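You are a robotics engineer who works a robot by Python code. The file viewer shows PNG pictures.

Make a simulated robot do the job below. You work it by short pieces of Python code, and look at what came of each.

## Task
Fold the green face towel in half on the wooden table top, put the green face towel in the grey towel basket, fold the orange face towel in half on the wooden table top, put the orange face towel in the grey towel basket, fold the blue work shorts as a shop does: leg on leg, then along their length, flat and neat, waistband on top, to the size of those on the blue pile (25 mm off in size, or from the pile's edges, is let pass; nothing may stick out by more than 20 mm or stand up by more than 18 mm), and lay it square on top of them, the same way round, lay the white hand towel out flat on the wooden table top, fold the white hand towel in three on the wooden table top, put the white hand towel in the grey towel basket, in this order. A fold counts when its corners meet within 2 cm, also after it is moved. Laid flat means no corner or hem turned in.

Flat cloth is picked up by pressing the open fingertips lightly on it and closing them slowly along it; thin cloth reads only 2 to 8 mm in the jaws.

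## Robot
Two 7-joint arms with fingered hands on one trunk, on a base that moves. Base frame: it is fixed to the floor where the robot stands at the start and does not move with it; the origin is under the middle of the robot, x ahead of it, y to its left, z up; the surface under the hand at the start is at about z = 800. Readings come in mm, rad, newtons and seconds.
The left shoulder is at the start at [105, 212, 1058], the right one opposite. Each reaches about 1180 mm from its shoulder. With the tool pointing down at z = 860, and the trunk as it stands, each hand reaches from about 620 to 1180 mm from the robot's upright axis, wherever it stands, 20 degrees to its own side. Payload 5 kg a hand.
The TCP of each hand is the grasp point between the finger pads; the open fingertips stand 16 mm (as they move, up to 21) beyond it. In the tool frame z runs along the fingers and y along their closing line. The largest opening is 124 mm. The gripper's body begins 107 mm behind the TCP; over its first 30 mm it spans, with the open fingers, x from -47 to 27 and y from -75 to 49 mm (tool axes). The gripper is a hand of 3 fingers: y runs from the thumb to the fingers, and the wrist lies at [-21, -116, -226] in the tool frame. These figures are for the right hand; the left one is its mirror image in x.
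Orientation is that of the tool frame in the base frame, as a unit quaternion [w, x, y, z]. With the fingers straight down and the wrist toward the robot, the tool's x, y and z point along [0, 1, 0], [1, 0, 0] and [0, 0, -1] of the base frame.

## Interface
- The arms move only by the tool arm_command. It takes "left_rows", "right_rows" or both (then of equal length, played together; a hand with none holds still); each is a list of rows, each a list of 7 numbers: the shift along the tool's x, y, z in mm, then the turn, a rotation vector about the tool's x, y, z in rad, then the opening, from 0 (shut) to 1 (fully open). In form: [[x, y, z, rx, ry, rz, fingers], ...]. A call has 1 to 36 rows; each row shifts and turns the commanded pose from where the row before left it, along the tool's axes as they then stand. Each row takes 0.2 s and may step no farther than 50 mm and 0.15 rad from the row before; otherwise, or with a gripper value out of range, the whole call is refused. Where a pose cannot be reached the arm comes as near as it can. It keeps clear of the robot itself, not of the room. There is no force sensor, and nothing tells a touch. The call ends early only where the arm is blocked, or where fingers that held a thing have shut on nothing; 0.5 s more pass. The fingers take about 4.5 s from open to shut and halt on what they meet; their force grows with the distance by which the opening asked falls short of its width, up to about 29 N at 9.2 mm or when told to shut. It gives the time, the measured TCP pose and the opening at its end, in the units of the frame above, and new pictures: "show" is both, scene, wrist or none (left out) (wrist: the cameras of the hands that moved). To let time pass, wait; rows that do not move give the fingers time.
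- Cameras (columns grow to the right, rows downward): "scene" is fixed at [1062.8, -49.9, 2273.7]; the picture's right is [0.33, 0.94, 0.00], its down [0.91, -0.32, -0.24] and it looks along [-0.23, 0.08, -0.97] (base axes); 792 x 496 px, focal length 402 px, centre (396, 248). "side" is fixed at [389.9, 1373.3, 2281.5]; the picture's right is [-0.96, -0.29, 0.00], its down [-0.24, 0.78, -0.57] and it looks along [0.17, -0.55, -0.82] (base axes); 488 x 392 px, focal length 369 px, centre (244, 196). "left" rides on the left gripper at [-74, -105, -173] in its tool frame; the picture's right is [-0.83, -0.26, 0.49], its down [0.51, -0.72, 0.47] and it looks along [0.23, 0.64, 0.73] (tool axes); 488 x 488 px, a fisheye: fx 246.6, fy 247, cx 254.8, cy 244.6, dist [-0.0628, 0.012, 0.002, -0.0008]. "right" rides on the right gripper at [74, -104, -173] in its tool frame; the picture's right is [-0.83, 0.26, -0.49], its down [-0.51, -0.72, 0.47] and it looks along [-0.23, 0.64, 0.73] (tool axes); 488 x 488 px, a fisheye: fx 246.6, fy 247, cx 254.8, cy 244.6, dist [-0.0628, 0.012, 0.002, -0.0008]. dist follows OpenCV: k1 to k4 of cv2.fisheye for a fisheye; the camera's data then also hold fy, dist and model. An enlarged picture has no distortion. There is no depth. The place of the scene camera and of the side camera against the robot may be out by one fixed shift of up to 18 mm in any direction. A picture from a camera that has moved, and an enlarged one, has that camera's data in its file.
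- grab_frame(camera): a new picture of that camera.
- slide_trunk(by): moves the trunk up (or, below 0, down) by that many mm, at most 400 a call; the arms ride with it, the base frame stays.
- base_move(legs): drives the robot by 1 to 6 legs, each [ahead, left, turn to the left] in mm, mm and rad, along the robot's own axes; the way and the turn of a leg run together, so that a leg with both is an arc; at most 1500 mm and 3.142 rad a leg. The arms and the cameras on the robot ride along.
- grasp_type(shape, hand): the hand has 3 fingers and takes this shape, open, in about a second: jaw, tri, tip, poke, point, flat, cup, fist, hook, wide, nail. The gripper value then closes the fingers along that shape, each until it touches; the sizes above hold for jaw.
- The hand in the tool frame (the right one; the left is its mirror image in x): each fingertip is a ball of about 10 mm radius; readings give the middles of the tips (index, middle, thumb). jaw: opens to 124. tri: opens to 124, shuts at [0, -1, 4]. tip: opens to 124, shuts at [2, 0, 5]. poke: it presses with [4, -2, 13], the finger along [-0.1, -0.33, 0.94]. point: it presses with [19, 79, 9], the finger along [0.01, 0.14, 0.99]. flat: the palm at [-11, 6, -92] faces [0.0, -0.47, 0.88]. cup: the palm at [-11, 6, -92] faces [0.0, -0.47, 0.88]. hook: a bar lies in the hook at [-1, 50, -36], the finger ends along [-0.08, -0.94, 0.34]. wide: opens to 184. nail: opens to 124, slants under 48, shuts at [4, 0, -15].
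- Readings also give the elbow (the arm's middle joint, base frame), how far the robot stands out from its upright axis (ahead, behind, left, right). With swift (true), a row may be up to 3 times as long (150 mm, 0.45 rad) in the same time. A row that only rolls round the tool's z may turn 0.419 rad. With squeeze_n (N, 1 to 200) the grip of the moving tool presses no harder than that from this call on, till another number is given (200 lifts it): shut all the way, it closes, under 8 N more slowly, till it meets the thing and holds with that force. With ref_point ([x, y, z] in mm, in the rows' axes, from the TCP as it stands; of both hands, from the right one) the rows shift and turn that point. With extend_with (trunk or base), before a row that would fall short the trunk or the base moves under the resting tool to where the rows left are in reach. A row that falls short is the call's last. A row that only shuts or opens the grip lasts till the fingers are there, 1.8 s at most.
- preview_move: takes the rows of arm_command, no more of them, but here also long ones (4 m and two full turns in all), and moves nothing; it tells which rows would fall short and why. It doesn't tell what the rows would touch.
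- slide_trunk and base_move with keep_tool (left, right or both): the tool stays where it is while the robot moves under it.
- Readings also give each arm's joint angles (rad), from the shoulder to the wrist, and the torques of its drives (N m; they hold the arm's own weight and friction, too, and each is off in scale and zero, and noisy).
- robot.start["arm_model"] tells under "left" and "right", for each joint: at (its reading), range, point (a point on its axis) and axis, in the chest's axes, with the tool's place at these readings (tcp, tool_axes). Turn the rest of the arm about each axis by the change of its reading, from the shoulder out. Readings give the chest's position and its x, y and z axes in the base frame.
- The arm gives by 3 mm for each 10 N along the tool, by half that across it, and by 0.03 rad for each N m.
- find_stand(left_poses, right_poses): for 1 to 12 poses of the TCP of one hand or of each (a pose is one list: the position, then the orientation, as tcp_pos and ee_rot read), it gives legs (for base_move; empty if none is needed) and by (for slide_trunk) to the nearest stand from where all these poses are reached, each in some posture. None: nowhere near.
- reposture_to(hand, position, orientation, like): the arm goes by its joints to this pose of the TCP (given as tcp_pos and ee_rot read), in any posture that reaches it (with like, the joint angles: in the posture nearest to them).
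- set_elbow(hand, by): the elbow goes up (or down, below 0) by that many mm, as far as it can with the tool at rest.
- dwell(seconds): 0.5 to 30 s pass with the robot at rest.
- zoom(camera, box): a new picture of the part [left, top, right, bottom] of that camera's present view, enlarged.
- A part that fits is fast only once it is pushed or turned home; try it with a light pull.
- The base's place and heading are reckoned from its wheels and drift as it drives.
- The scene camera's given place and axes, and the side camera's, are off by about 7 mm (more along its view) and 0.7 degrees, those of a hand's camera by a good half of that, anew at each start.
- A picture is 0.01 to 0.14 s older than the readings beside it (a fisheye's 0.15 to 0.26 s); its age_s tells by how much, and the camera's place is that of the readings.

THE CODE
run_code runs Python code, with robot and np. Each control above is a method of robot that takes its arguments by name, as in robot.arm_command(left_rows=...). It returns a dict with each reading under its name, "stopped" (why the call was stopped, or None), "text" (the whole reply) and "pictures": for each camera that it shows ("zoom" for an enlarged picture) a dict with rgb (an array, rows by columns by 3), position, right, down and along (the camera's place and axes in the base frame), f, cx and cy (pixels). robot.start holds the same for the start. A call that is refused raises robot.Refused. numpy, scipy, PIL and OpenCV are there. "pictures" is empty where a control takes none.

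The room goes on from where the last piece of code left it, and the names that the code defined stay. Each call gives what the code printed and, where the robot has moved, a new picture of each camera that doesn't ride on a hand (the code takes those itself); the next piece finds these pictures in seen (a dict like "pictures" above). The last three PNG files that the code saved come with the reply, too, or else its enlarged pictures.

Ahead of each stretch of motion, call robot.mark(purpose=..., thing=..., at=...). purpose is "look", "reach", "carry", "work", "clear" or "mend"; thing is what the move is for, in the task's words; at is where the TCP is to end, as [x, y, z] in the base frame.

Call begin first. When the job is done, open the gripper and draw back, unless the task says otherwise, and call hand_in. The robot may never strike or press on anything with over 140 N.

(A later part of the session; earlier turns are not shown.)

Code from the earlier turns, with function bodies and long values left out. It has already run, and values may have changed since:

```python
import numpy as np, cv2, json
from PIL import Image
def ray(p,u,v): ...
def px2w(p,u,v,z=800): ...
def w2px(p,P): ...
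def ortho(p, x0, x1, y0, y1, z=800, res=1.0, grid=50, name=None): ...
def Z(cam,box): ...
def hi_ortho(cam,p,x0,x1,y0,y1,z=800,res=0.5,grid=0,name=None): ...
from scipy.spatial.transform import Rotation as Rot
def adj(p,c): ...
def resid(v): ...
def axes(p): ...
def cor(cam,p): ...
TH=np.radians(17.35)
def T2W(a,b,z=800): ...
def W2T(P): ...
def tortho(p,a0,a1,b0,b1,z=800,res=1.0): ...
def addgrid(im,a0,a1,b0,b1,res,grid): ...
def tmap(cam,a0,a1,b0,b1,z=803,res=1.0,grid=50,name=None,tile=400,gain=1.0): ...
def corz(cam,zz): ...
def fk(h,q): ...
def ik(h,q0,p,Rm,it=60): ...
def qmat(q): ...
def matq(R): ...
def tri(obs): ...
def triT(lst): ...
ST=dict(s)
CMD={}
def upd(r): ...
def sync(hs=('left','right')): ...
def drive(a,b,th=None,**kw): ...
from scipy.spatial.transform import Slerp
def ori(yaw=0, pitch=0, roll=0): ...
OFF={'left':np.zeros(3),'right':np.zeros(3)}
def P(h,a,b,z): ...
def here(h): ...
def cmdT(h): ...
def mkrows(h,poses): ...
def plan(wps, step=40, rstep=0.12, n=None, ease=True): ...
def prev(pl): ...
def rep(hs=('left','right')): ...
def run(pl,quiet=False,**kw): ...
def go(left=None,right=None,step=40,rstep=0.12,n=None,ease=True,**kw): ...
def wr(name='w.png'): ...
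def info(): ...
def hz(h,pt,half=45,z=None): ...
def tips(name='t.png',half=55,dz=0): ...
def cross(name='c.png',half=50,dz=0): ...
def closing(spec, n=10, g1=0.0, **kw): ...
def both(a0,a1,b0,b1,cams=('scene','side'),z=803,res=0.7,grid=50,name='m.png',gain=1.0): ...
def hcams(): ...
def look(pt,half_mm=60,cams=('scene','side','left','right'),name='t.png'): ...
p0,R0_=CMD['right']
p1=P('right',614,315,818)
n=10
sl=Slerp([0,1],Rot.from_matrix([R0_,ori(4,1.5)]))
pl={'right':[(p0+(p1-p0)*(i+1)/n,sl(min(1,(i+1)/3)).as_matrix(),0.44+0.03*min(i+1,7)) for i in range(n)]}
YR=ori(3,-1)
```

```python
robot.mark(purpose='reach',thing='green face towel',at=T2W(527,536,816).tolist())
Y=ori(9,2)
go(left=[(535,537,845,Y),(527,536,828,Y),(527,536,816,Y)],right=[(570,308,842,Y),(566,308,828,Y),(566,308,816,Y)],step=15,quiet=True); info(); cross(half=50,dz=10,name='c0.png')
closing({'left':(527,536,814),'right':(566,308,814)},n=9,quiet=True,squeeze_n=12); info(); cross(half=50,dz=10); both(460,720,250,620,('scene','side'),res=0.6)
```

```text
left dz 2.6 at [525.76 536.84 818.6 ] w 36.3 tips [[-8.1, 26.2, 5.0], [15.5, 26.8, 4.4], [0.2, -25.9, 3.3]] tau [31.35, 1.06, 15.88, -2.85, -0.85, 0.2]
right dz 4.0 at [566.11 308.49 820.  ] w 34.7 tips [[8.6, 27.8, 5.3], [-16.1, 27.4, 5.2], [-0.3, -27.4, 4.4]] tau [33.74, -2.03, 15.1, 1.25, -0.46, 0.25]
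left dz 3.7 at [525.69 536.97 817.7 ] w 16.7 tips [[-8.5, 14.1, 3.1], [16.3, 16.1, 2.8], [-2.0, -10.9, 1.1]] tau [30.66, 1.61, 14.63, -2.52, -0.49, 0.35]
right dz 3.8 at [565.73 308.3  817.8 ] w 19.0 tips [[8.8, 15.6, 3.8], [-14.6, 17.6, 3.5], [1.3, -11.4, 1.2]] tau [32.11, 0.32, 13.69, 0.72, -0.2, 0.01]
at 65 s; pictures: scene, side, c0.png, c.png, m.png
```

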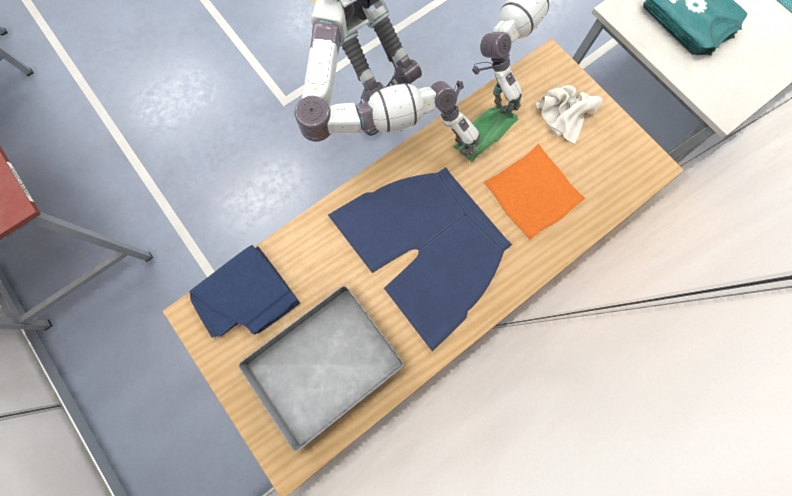

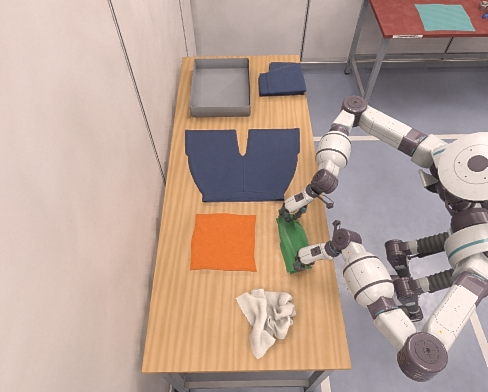

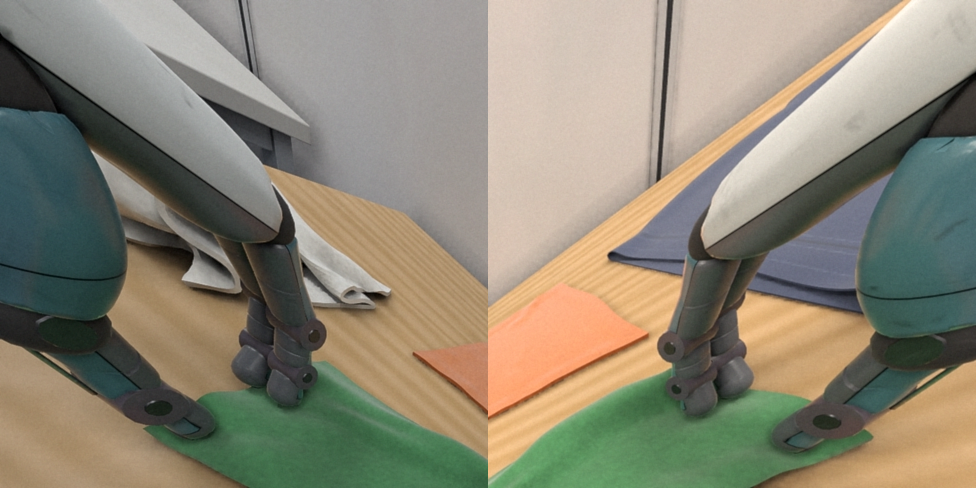

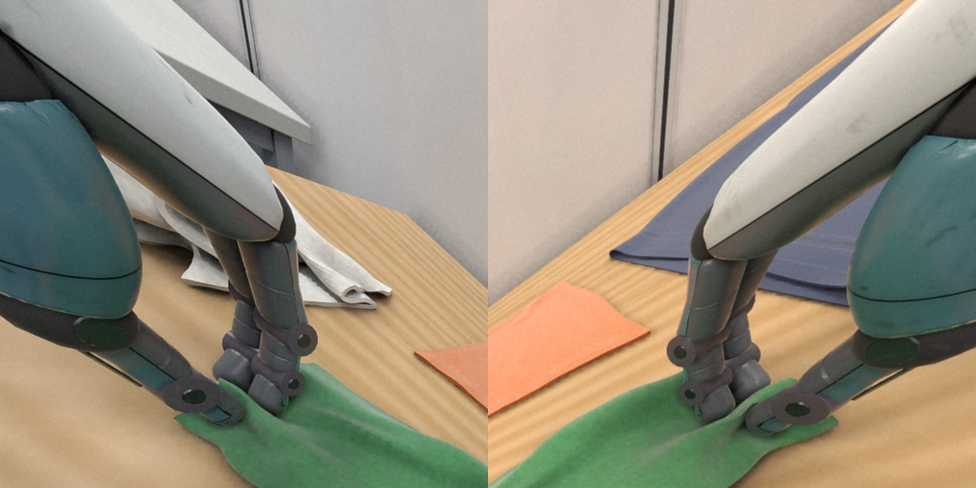

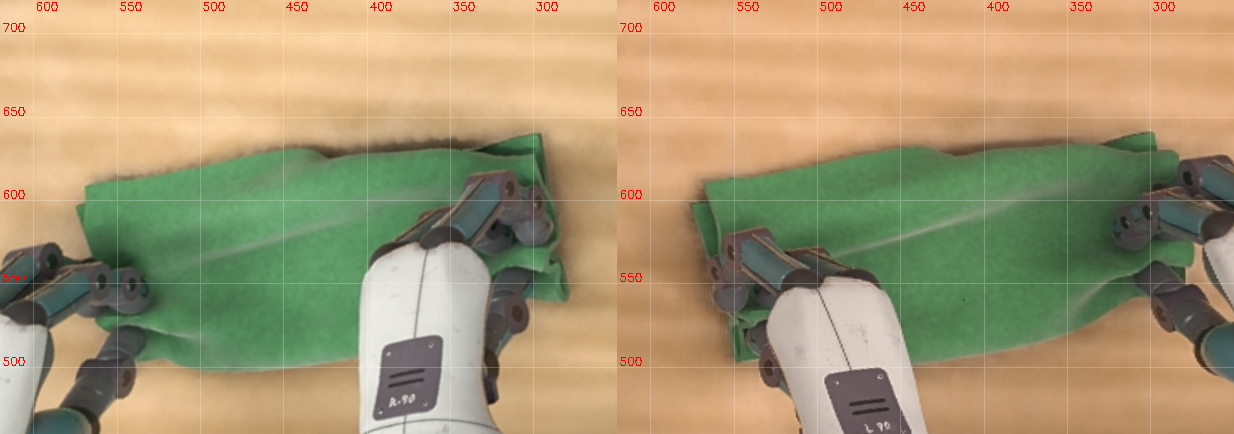

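```python
def chest_at(a,b):
    x,y,hd=ST['robot x, y, heading']; Rz=Rot.from_euler('z',TH-hd).as_matrix()
    cp=Rz@(np.array(ST['chest position'])-[x,y,0])+T2W(a,b,0); return cp,Rz@np.array(ST['chest axes']).T
def reach(h,base,pose,q0=None,R=None):
    cp,ca=chest_at(*base); R=ori() if R is None else R
    q,e=ik(h,ST[h+'_joint angles'] if q0 is None else q0,ca.T@(T2W(*pose)-cp),ca.T@R,200)
    return q,e,W2T(ca@fk(h,q)[2][3]+cp)
for lat in (120,200,280):
  for z in (820,1000):
    for a in (900,950,1000,1050,1100):
        q,e,el=reach('left',(0,0),(a,lat,z)); q2,e2,el2=reach('right',(0,0),(a,lat-232,z))
        print(lat,z,a,'L %.0f'%e,q[:4],el.round(),'R %.0f'%e2,q2[:4])
```

```text
120 820 900 L 0 [-0.84  2.47  1.43  1.64] [ 502.  481. 1085.] R 0 [ 2.22  0.66 -1.59  1.63]
120 820 950 L 0 [-0.88  2.53  1.49  1.47] [ 520.  453. 1071.] R 0 [ 2.22  0.59 -1.59  1.46]
120 820 1000 L 61 [-0.93  2.54  1.57  1.31] [ 520.  453. 1051.] R 0 [ 2.21  0.51 -1.58  1.27]
120 820 1050 L 130 [-0.93  2.54  1.57  1.15] [ 520.  453. 1051.] R 0 [ 2.21  0.4  -1.57  1.05]
120 820 1100 L 203 [-0.94  2.54  1.57  1.01] [ 520.  453. 1050.] R 0 [ 2.2   0.27 -1.55  0.75]
120 1000 900 L 0 [-0.74  2.49  1.67  1.57] [ 503.  471. 1131.] R 0 [ 2.41  0.63 -1.49  1.57]
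120 1000 950 L 20 [-0.69  2.54  1.57  1.41] [ 510.  453. 1151.] R 0 [ 2.39  0.56 -1.48  1.39]
120 1000 1000 L 91 [-0.62  2.54  1.41  1.25] [ 504.  453. 1174.] R 0 [ 2.38  0.47 -1.47  1.2 ]
120 1000 1050 L 157 [-0.61  2.54  1.35  1.1 ] [ 503.  454. 1176.] R 0 [ 2.37  0.36 -1.46  0.96]
120 1000 1100 L 232 [-0.65  2.54  1.39  0.96] [ 507.  453. 1161.] R 0 [ 2.37  0.21 -1.44  0.62]
200 820 900 L 0 [-0.81  2.35  1.39  1.65] [ 466.  527. 1090.] R 0 [ 2.22  0.52 -1.59  1.59]
200 820 950 L 0 [-0.83  2.43  1.41  1.48] [ 490.  497. 1087.] R 0 [ 2.22  0.46 -1.59  1.42]
200 820 1000 L 0 [-0.86  2.51  1.45  1.29] [ 514.  463. 1076.] R 0 [ 2.21  0.38 -1.58  1.22]
200 820 1050 L 59 [-0.93  2.54  1.57  1.11] [ 520.  453. 1051.] R 0 [ 2.21  0.28 -1.57  0.99]
200 820 1100 L 142 [-0.93  2.54  1.57  0.94] [ 520.  453. 1051.] R 0 [ 2.2   0.14 -1.55  0.67]
200 1000 900 L 0 [-0.77  2.38  1.72  1.58] [ 472.  516. 1116.] R 0 [ 2.41  0.5  -1.49  1.52]
200 1000 950 L 0 [-0.77  2.45  1.69  1.41] [ 494.  486. 1121.] R 0 [ 2.39  0.43 -1.48  1.35]
200 1000 1000 L 5 [-0.7   2.54  1.57  1.22] [ 511.  453. 1145.] R 0 [ 2.38  0.35 -1.47  1.15]
200 1000 1050 L 91 [-0.63  2.54  1.38  1.05] [ 505.  453. 1169.] R 0 [ 2.38  0.24 -1.46  0.9 ]
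200 1000 1100 L 174 [-0.71  2.54  1.53  0.89] [ 512.  453. 1140.] R 0 [ 2.38  0.06 -1.43  0.51]
280 820 900 L 0 [-0.8   2.24  1.38  1.63] [ 430.  564. 1089.] R 0 [ 2.22  0.38 -1.59  1.51]
280 820 950 L 0 [-0.81  2.33  1.38  1.46] [ 459.  534. 1090.] R 0 [ 2.22  0.32 -1.59  1.34]
280 820 1000 L 0 [-0.83  2.42  1.39  1.27] [ 489.  498. 1086.] R 0 [ 2.21  0.24 -1.58  1.14]
280 820 1050 L 0 [-0.88  2.53  1.47  1.05] [ 519.  455. 1069.] R 0 [ 2.21  0.14 -1.57  0.88]
280 820 1100 L 93 [-0.93  2.54  1.57  0.86] [ 520.  453. 1051.] R 0 [ 2.2  -0.04 -1.54  0.48]
280 1000 900 L 0 [-0.77  2.27  1.72  1.56] [ 438.  553. 1111.] R 0 [ 2.41  0.35 -1.48  1.44]
280 1000 950 L 0 [-0.77  2.36  1.7   1.39] [ 467.  522. 1115.] R 0 [ 2.39  0.29 -1.48  1.26]
280 1000 1000 L 0 [-0.76  2.45  1.68  1.2 ] [ 494.  486. 1122.] R 0 [ 2.38  0.21 -1.47  1.05]
280 1000 1050 L 26 [-0.72  2.54  1.57  0.98] [ 512.  453. 1140.] R 0 [ 2.38  0.09 -1.45  0.78]
280 1000 1100 L 128 [-0.78  2.54  1.69  0.79] [ 516.  453. 1120.] R 2 [ 2.4  -0.19 -1.42  0.16]
at 65 s; pictures: none, as the robot has not moved
```

```python
robot.mark(purpose='carry',thing='green face towel',at=T2W(955,-439,825).tolist())
pl=plan({'left':[(545,539,860),(590,555,930,ori(6,0)),(800,625,1015,ori(-0.8,0))],'right':[(584,311,860),(618,325,930,ori(6,0)),(797,394,1015,ori(-0.8,0))]},step=30); prev(pl)
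run(pl,quiet=True); info(); wr(); look((790,510,950),170)
```

```text
16 rows: every row is in reach
left fingertips at the last pose, as now bent (base frame): [[594.0, 831.0, 1013.0], [589.0, 856.0, 1013.0], [568.0, 831.0, 1015.0]]
right fingertips at the last pose, as now bent (base frame): [[658.0, 623.0, 1017.0], [666.0, 600.0, 1017.0], [634.0, 607.0, 1020.0]]
left dz 1.0 at [ 799.78  625.88 1016.  ] w 16.7 tips [[-8.5, 14.1, 3.1], [16.5, 14.6, 2.4], [-2.0, -10.9, 1.1]] tau [45.76, 3.1, 17.46, -4.75, -0.53, 1.89]
right dz 0.8 at [ 796.21  394.8  1015.8 ] w 12.3 tips [[9.4, 12.3, 4.0], [-16.4, 14.7, 3.7], [0.8, -12.1, 2.5]] tau [50.17, -0.59, 15.26, -2.87, -0.77, 1.18]
at 69 s; pictures: scene, side, w.png, t.png
```

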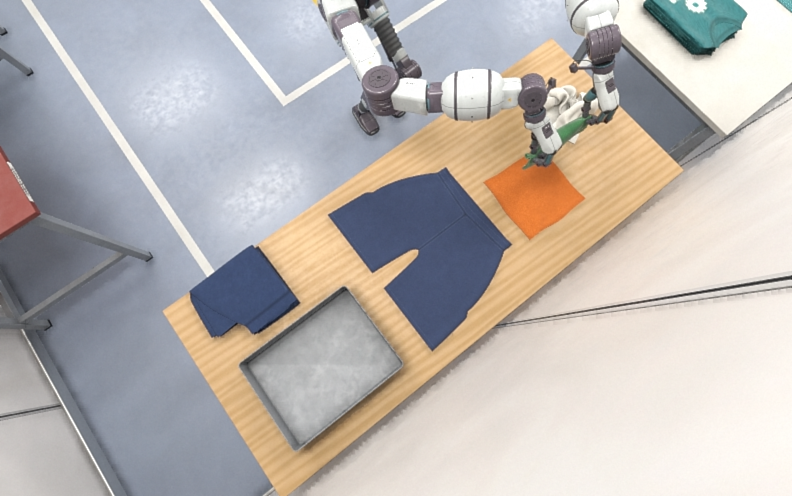

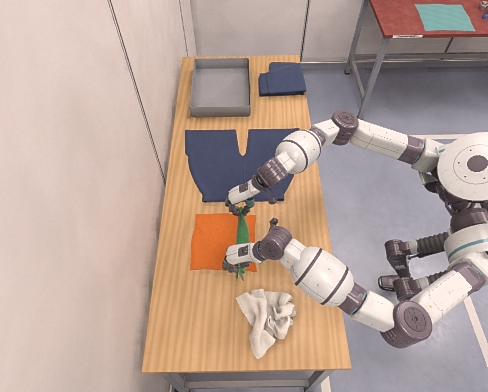

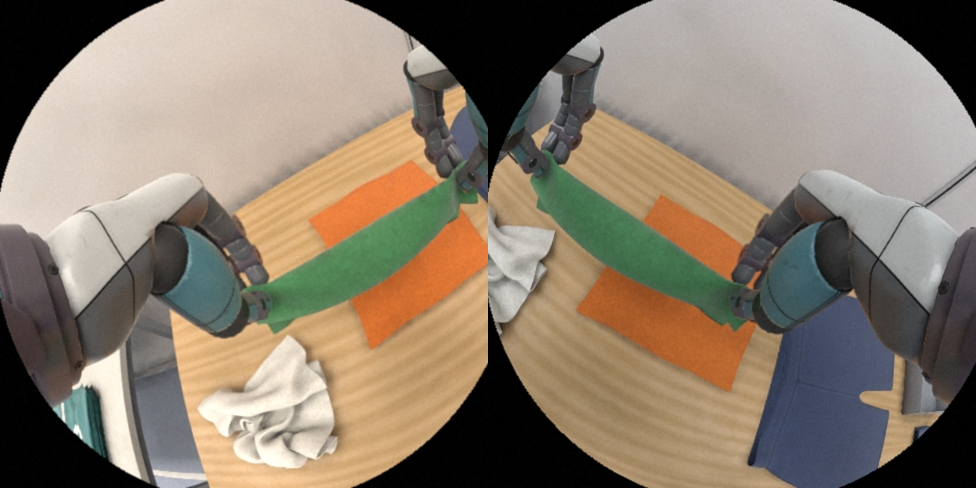

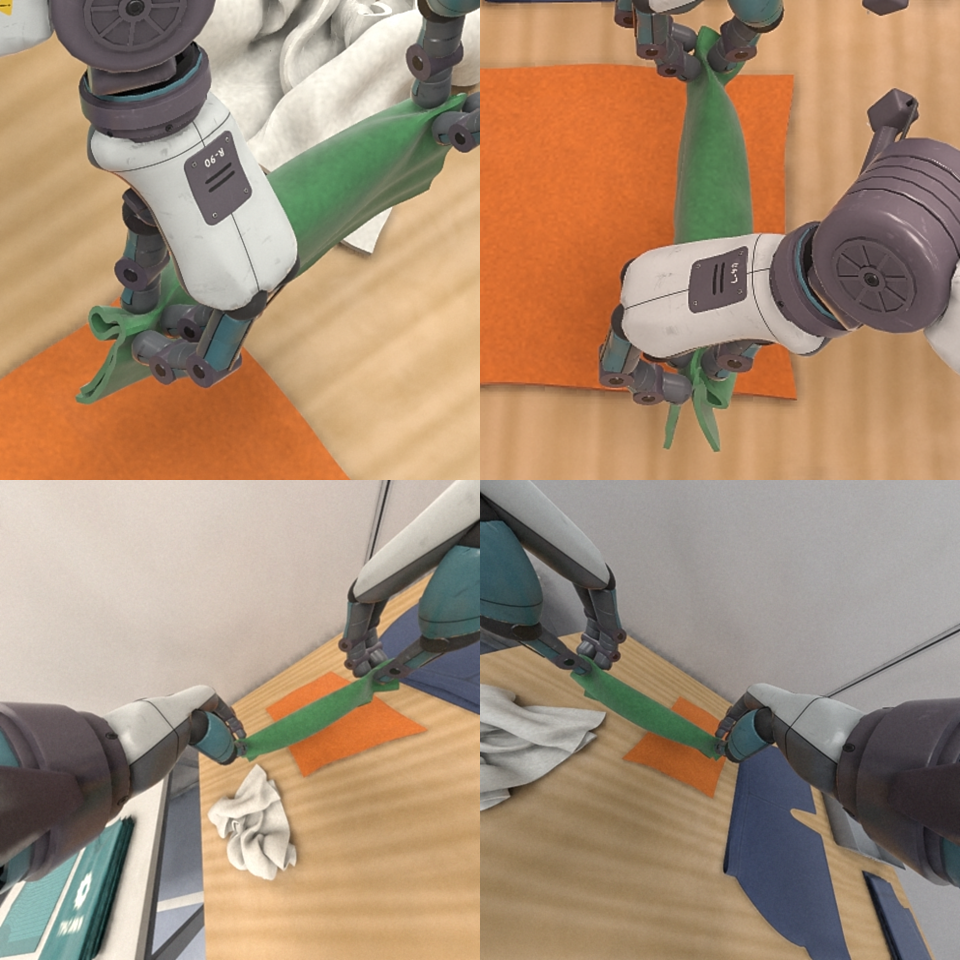

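```python
r=drive(60,-668); info(); wr(); both(720,1120,-860,-340,('scene','left'),z=880,res=0.8)
```

```text
base [  39.89 -685.17] -1.4790690748761974 None
left dz 0.0 at [1024.62 -478.   1015.8 ] w 16.7 tips [[-8.5, 14.1, 3.1], [16.5, 14.6, 2.4], [-2.0, -10.9, 1.1]] tau [45.78, 3.28, 17.63, -4.94, -0.41, 1.79]
right dz 0.0 at [1019.65 -709.58 1015.2 ] w 12.3 tips [[9.4, 12.3, 4.0], [-16.4, 14.7, 3.7], [0.8, -12.1, 2.5]] tau [49.98, -1.29, 14.75, -3.12, -1.01, 1.03]
at 81 s; pictures: scene, side, w.png, m.png
```

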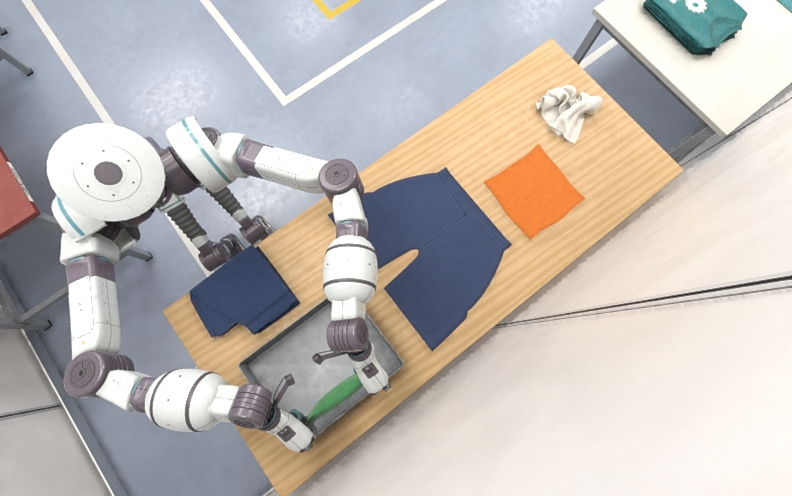

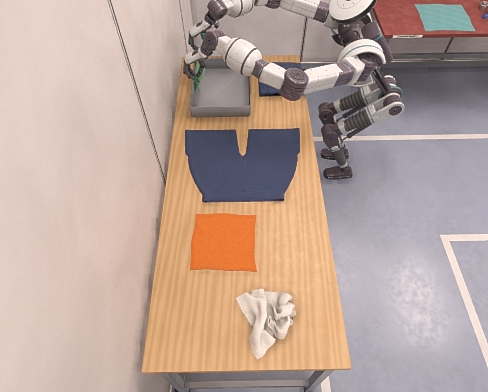

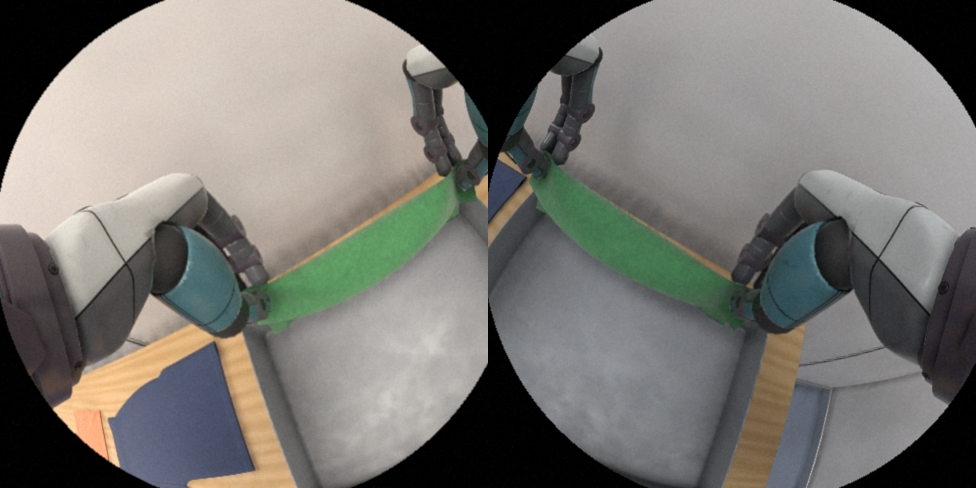

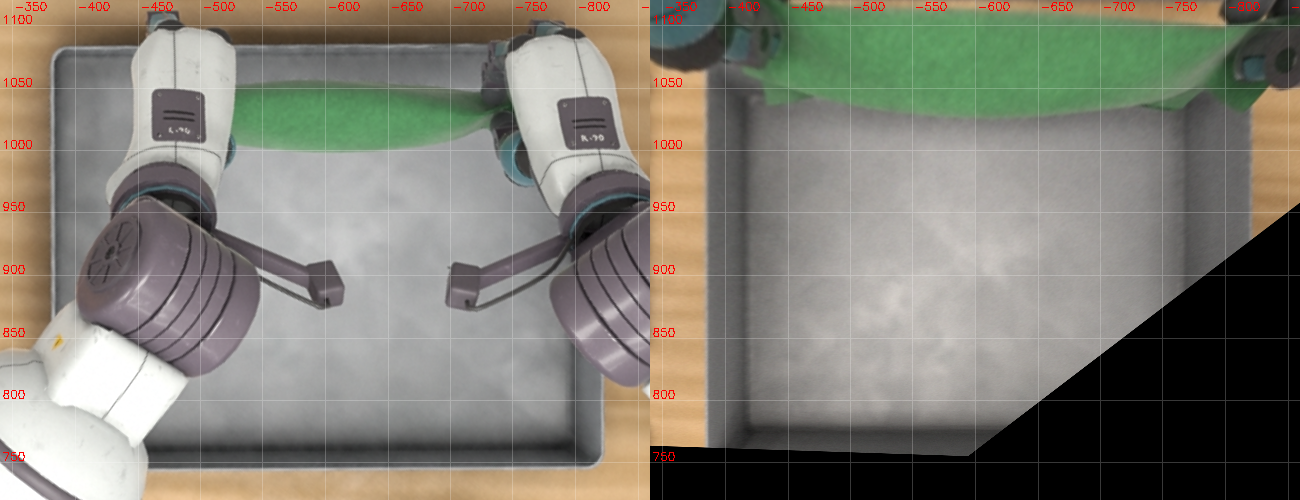

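```python
def patches(items,name='p.png',half=36,res=0.3):
    # items: (cam,a,b,z): patches around the expected place, grid of 10 mm
    ims=[]
    for cam,a,b,z in items:
        o=OFF.get(cam,np.zeros(3))*[1,1,.5]
        im=tmap(cam,a-o[0]-half,a-o[0]+half,b-o[1]-half,b-o[1]+half,z=z-o[2],res=res,grid=0)
        n=int(2*half/res); im=im[:n,:n].copy(); ov=im.copy()
        for k in range(-3,4):
            c=int(round(n/2+k*10/res)); cv2.line(ov,(c,0),(c,n),(255,255,255),1); cv2.line(ov,(0,c),(n,c),(255,255,255),1)
        im=cv2.addWeighted(ov,.3,im,.7,0); cv2.drawMarker(im,(n//2,n//2),(255,0,0),cv2.MARKER_CROSS,10,1)
        cv2.putText(im,'%s %d %d'%(cam,a,b),(2,12),cv2.FONT_HERSHEY_SIMPLEX,0.42,(255,0,0),1); ims.append(im)
    while len(ims)>5 and len(ims)%4: ims.append(np.zeros_like(ims[0]))
    Image.fromarray(np.hstack(ims) if len(ims)<=5 else np.vstack([np.hstack(ims[i:i+4]) for i in range(0,len(ims),4)])).save(name)
patches([('left',1111,-280,803),('left',826,-277,803),('left',1015,268,803),('scene',1111,-280,803),('scene',826,-277,803)])
look((1015,-460,930),60,name='t1.png'); look((1015,-735,930),60,name='t2.png')
```

```text
at 81 s; pictures: p.png, t1.png, t2.png
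```

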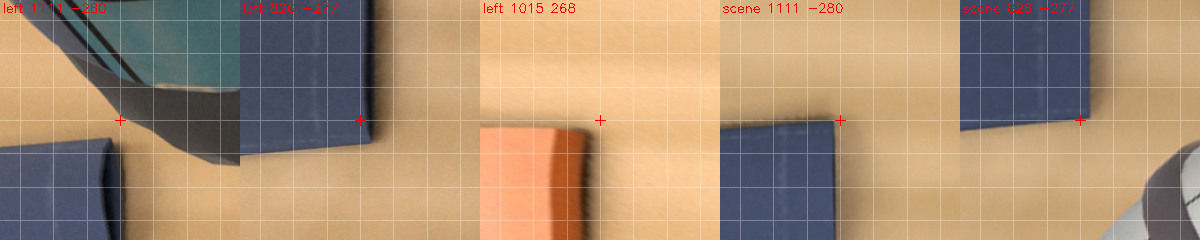

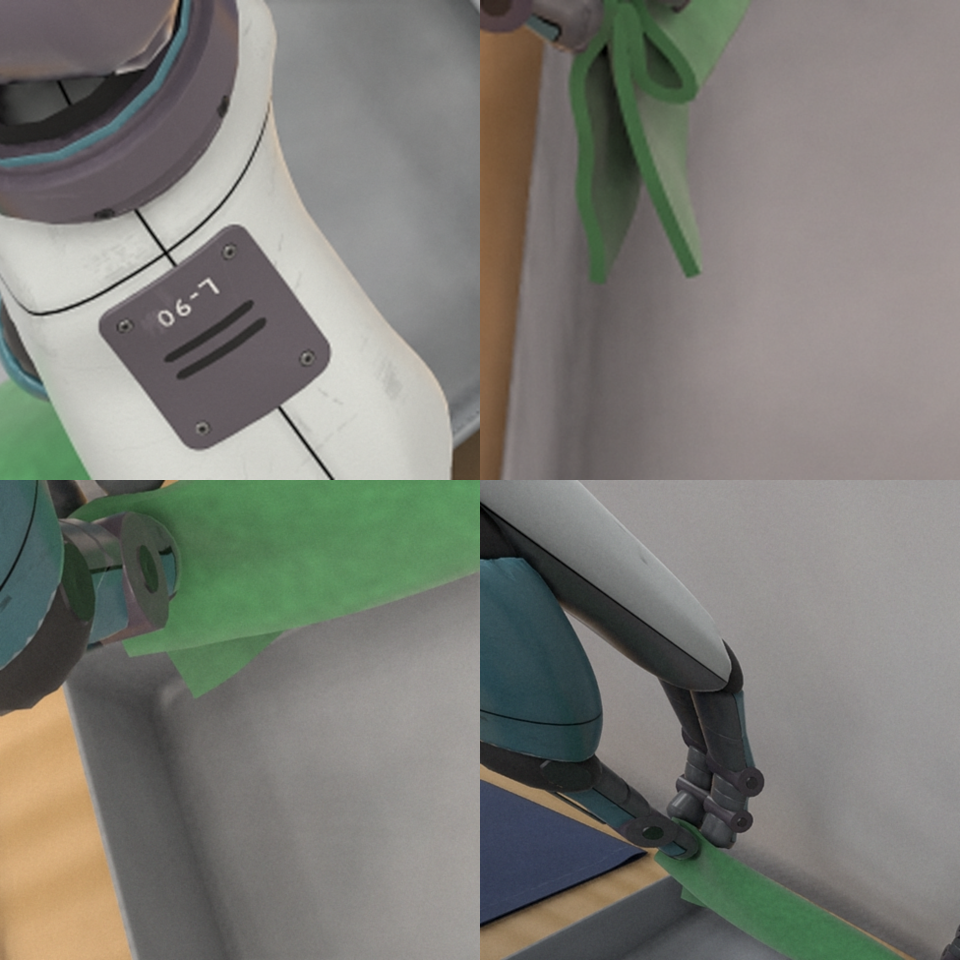

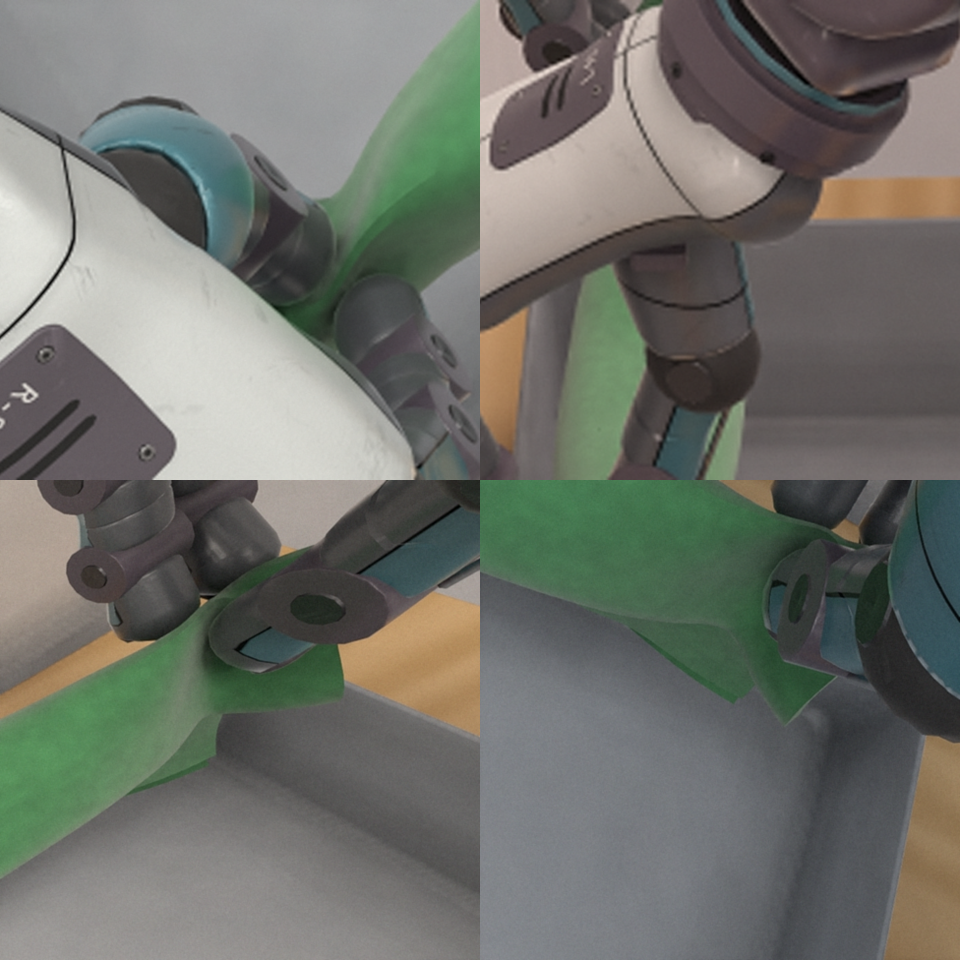

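```python
OFF['left'][0]+=6; OFF['right'][0]+=6
robot.mark(purpose='carry',thing='green face towel',at=T2W(945,-465,827).tolist())
W=[(1048,950),(1048,908),(1030,895),(998,874),(962,843),(947,828)]
pl=plan({'left':[(a,-468,z,ori(0,0)) for a,z in W],'right':[(a,-699,z,ori(0,0)) for a,z in W]},step=18); prev(pl)
```

```text
17 rows: every row is in reach
left fingertips at the last pose, as now bent (base frame): [[1054.0, -170.0, 825.0], [1047.0, -146.0, 825.0], [1028.0, -171.0, 827.0]]
right fingertips at the last pose, as now bent (base frame): [[1117.0, -378.0, 830.0], [1128.0, -401.0, 830.0], [1097.0, -393.0, 832.0]]
at 81 s; pictures: scene, side
```

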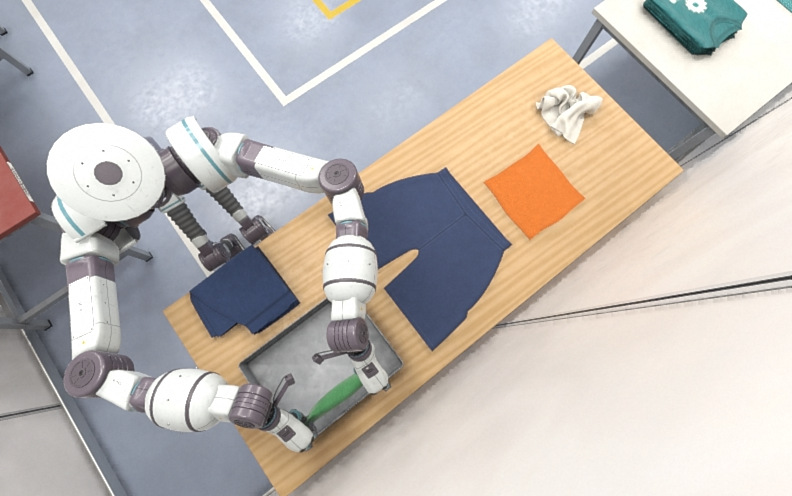

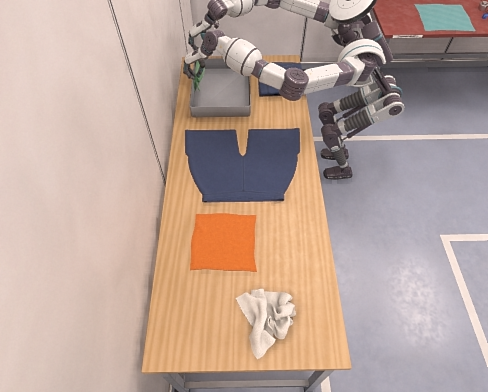

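```python
run(pl,quiet=True); info(); wr(); both(860,1110,-780,-390,('scene','side'),z=808,res=0.6); cross(half=55,dz=0)
```

```text
left dz 0.9 at [ 946.19 -467.23  828.9 ] w 16.7 tips [[-8.5, 14.1, 3.1], [16.5, 14.6, 2.4], [-2.0, -10.9, 1.1]] tau [39.69, 2.02, 18.81, -3.6, -0.6, 1.26]
right dz 1.0 at [ 946.46 -698.46  829.  ] w 12.2 tips [[9.4, 12.3, 4.0], [-16.4, 14.7, 3.7], [0.8, -12.1, 2.5]] tau [45.42, -1.74, 19.09, -0.44, -0.98, 0.78]
at 85 s; pictures: scene, side, w.png, m.png, c.png
```

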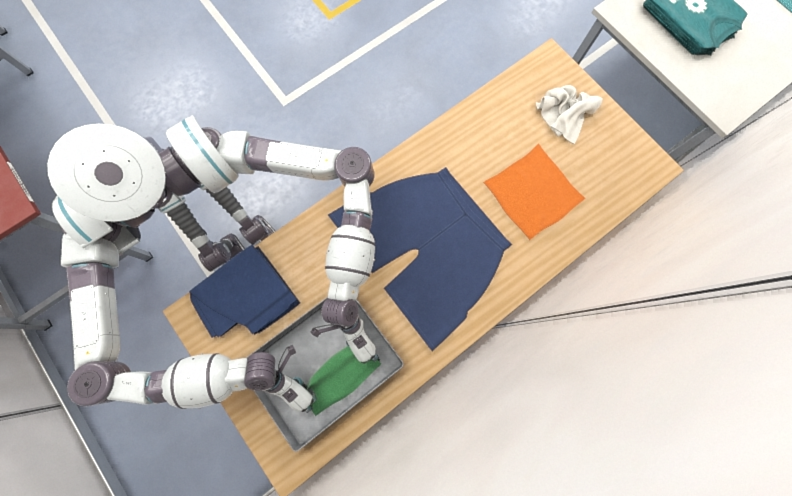

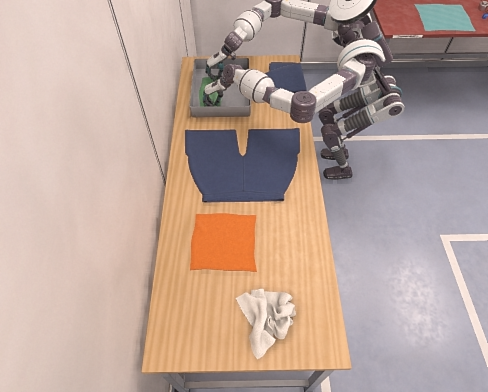

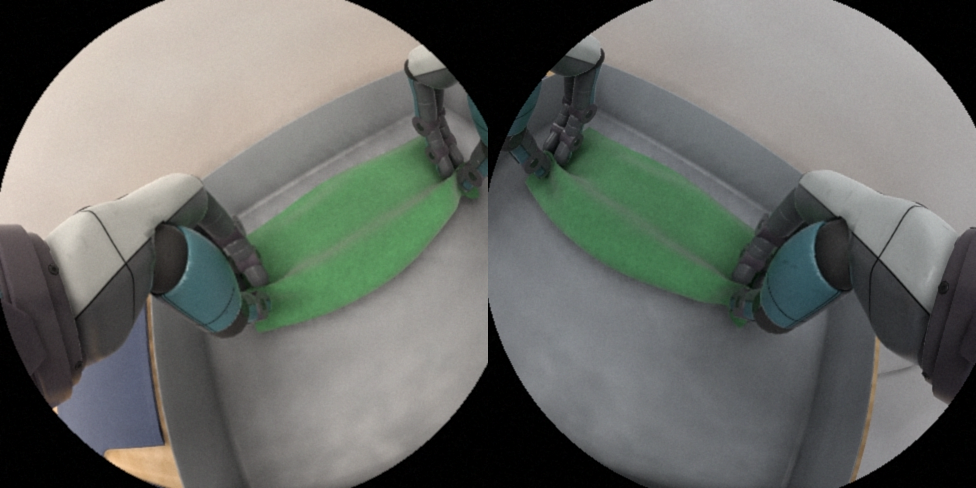

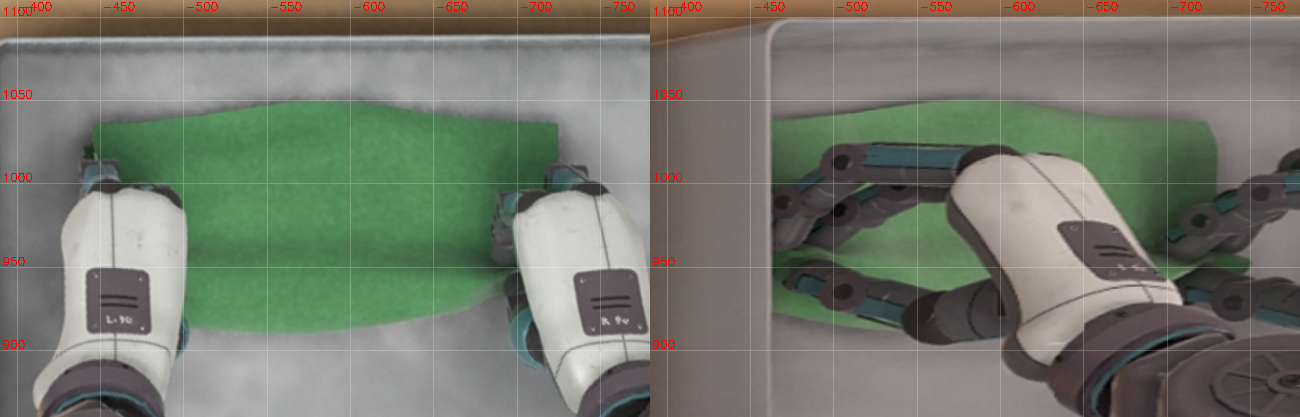

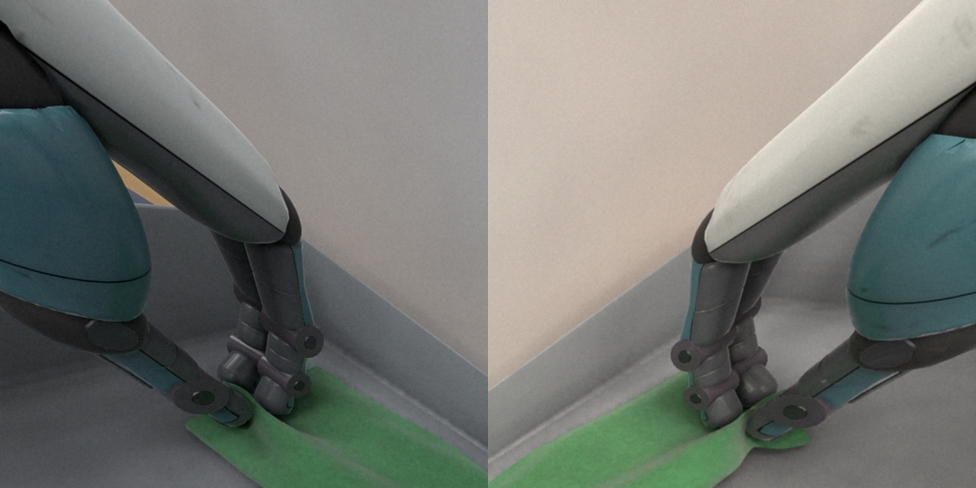

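```python
robot.mark(purpose='clear',thing='green face towel',at=T2W(880,-468,960).tolist())
closing({'left':(938,-468,829),'right':(938,-699,829)},n=5,g1=0.30,quiet=True)
go(left=[(936,-468,865),(915,-468,915),(875,-468,950,ori(-1.5,2))],right=[(936,-699,865),(915,-699,915),(869,-699,950,ori(-1.5,2))],step=30,quiet=True); info()
both(860,1110,-780,-390,('scene','side'),z=808,res=0.6); look((1025,-445,808),40,name='t1.png'); look((1030,-722,808),40,name='t2.png')
```

```text
left dz 0.6 at [ 874.52 -467.26  950.6 ] w 35.0 tips [[-8.6, 27.7, 5.0], [16.1, 27.7, 4.8], [0.1, -29.0, 3.1]] tau [35.11, 5.12, 18.82, -5.81, -0.74, 1.32]
right dz 0.9 at [ 868.34 -698.67  950.9 ] w 38.8 tips [[9.2, 27.1, 5.9], [-16.2, 28.1, 4.7], [0.2, -28.2, 2.7]] tau [42.97, -2.78, 17.63, -4.56, -1.06, 0.6]
at 89 s; pictures: scene, side, m.png, t1.png, t2.png
```

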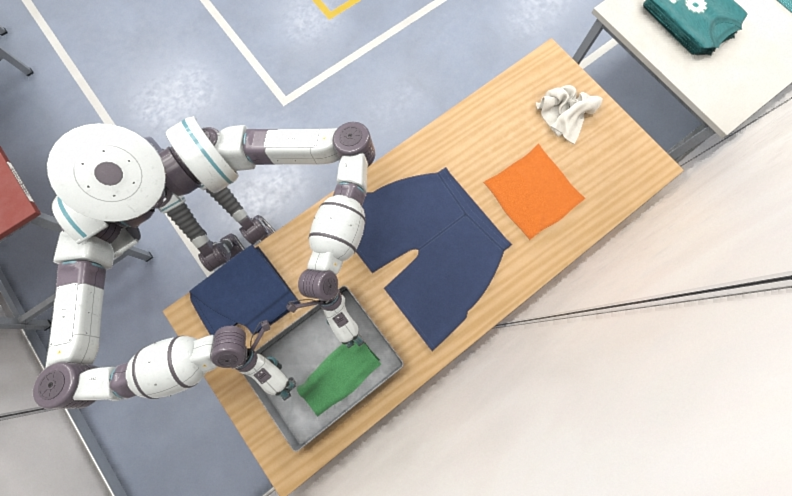

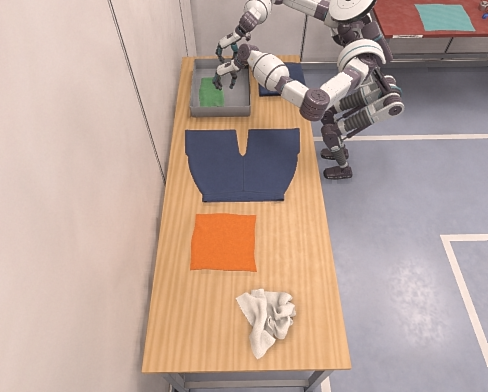

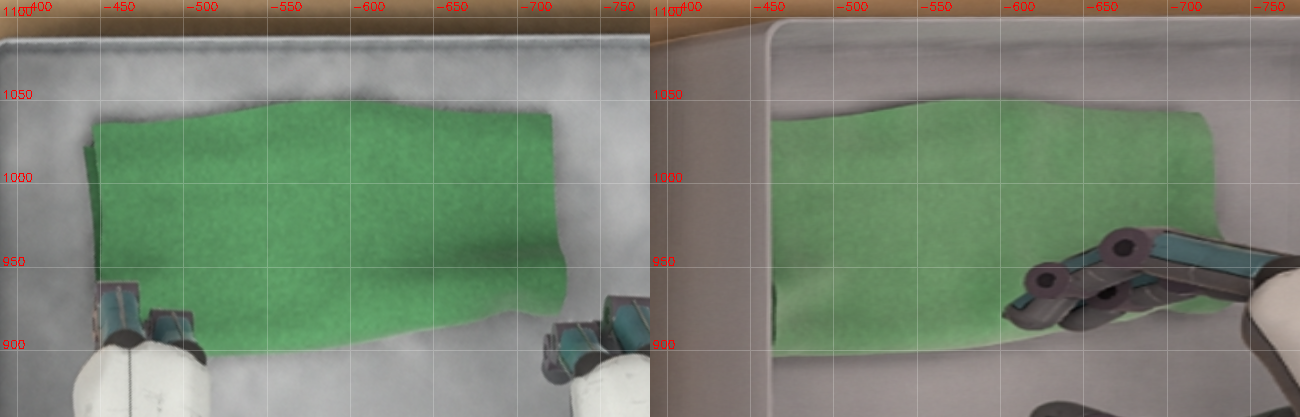

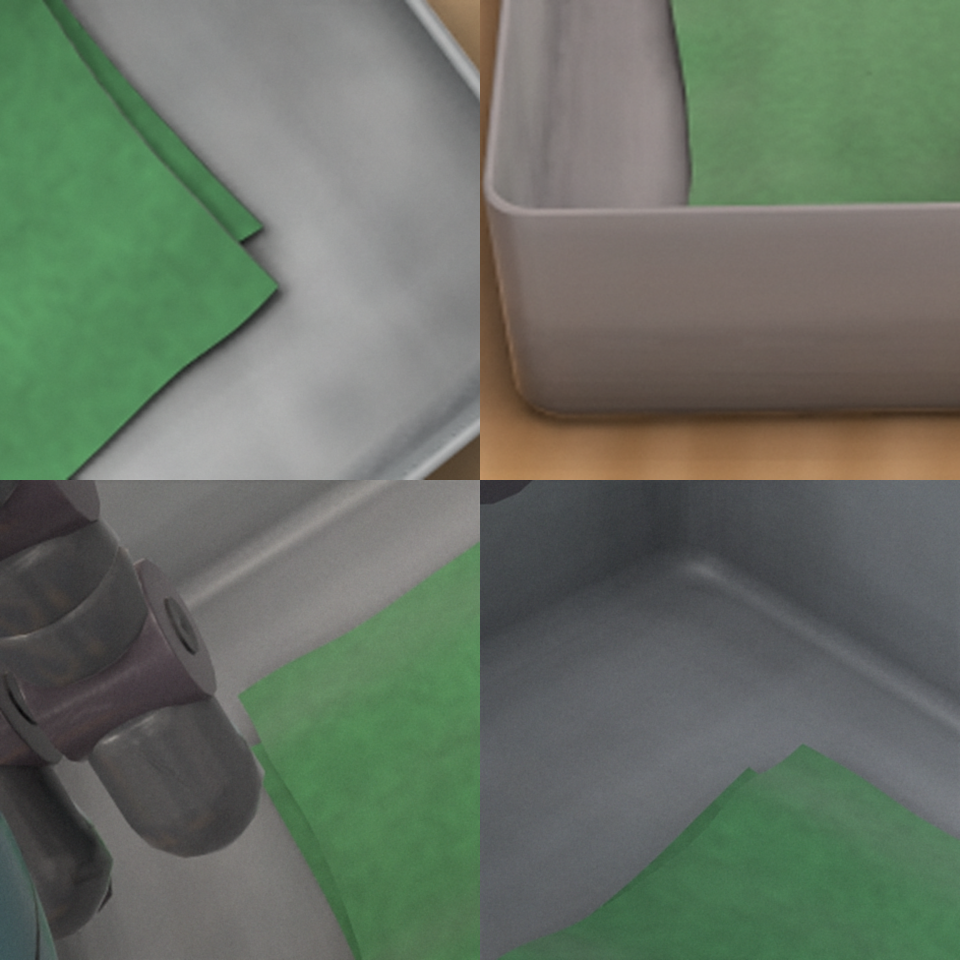

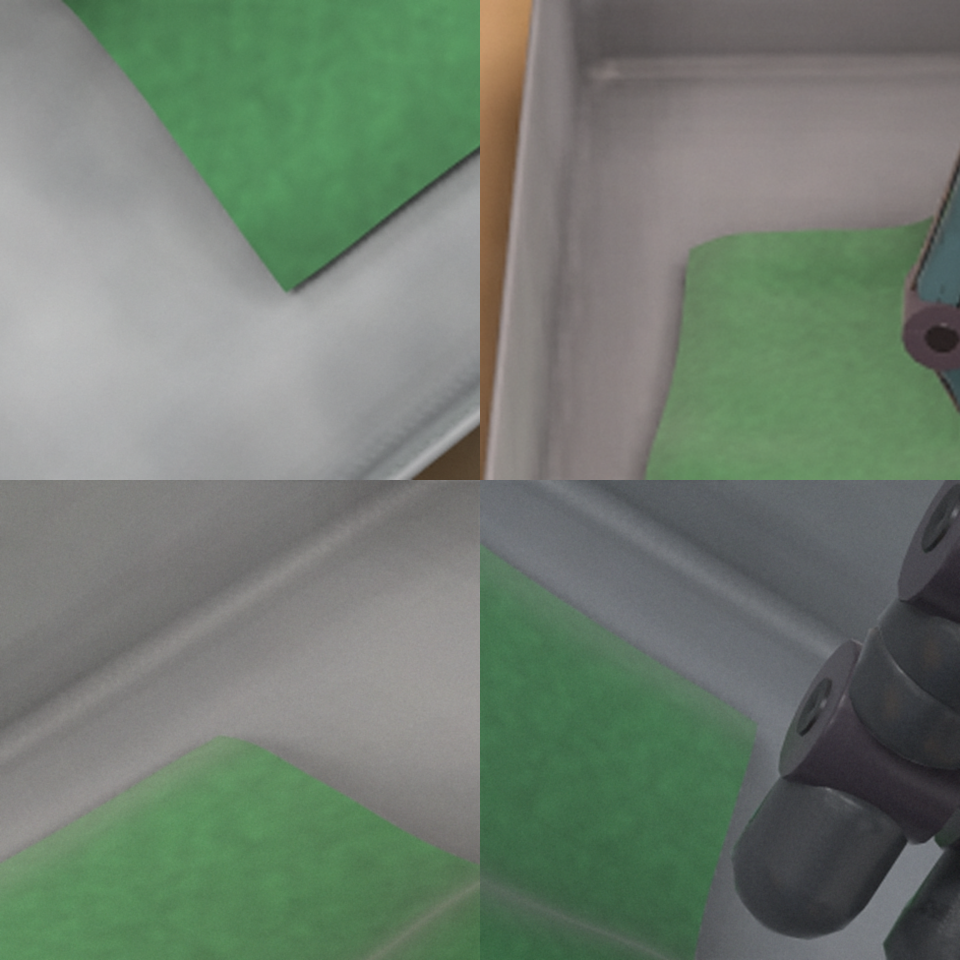

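```python
robot.mark(purpose='reach',thing='orange face towel',at=T2W(872,530,816).tolist())
r=drive(40,315); info()
tmap('scene',700,1060,240,600,res=0.5,name='m.png')
patches([('left',737,561,803),('left',731,280,803),('left',1015,268,803),('right',731,280,803),('right',737,561,803),('right',1022,550,803),('right',595,200,803),('right',990,201,803)])
```

```text
base [ 38.25 308.22] 0.297100090029353 None
left dz 0.0 at [864.05 549.84 950.1 ] w 35.0 tips [[-8.6, 27.7, 5.0], [16.1, 27.7, 4.8], [0.1, -29.0, 3.1]] tau [34.86, 4.91, 18.98, -5.54, -0.78, 1.45]
right dz 0.0 at [865.81 318.36 950.4 ] w 38.8 tips [[9.2, 27.1, 5.9], [-16.2, 28.1, 4.7], [0.2, -28.2, 2.7]] tau [41.98, -1.62, 16.6, -3.8, -1.25, 0.57]
at 98 s; pictures: scene, side, m.png, p.png
```

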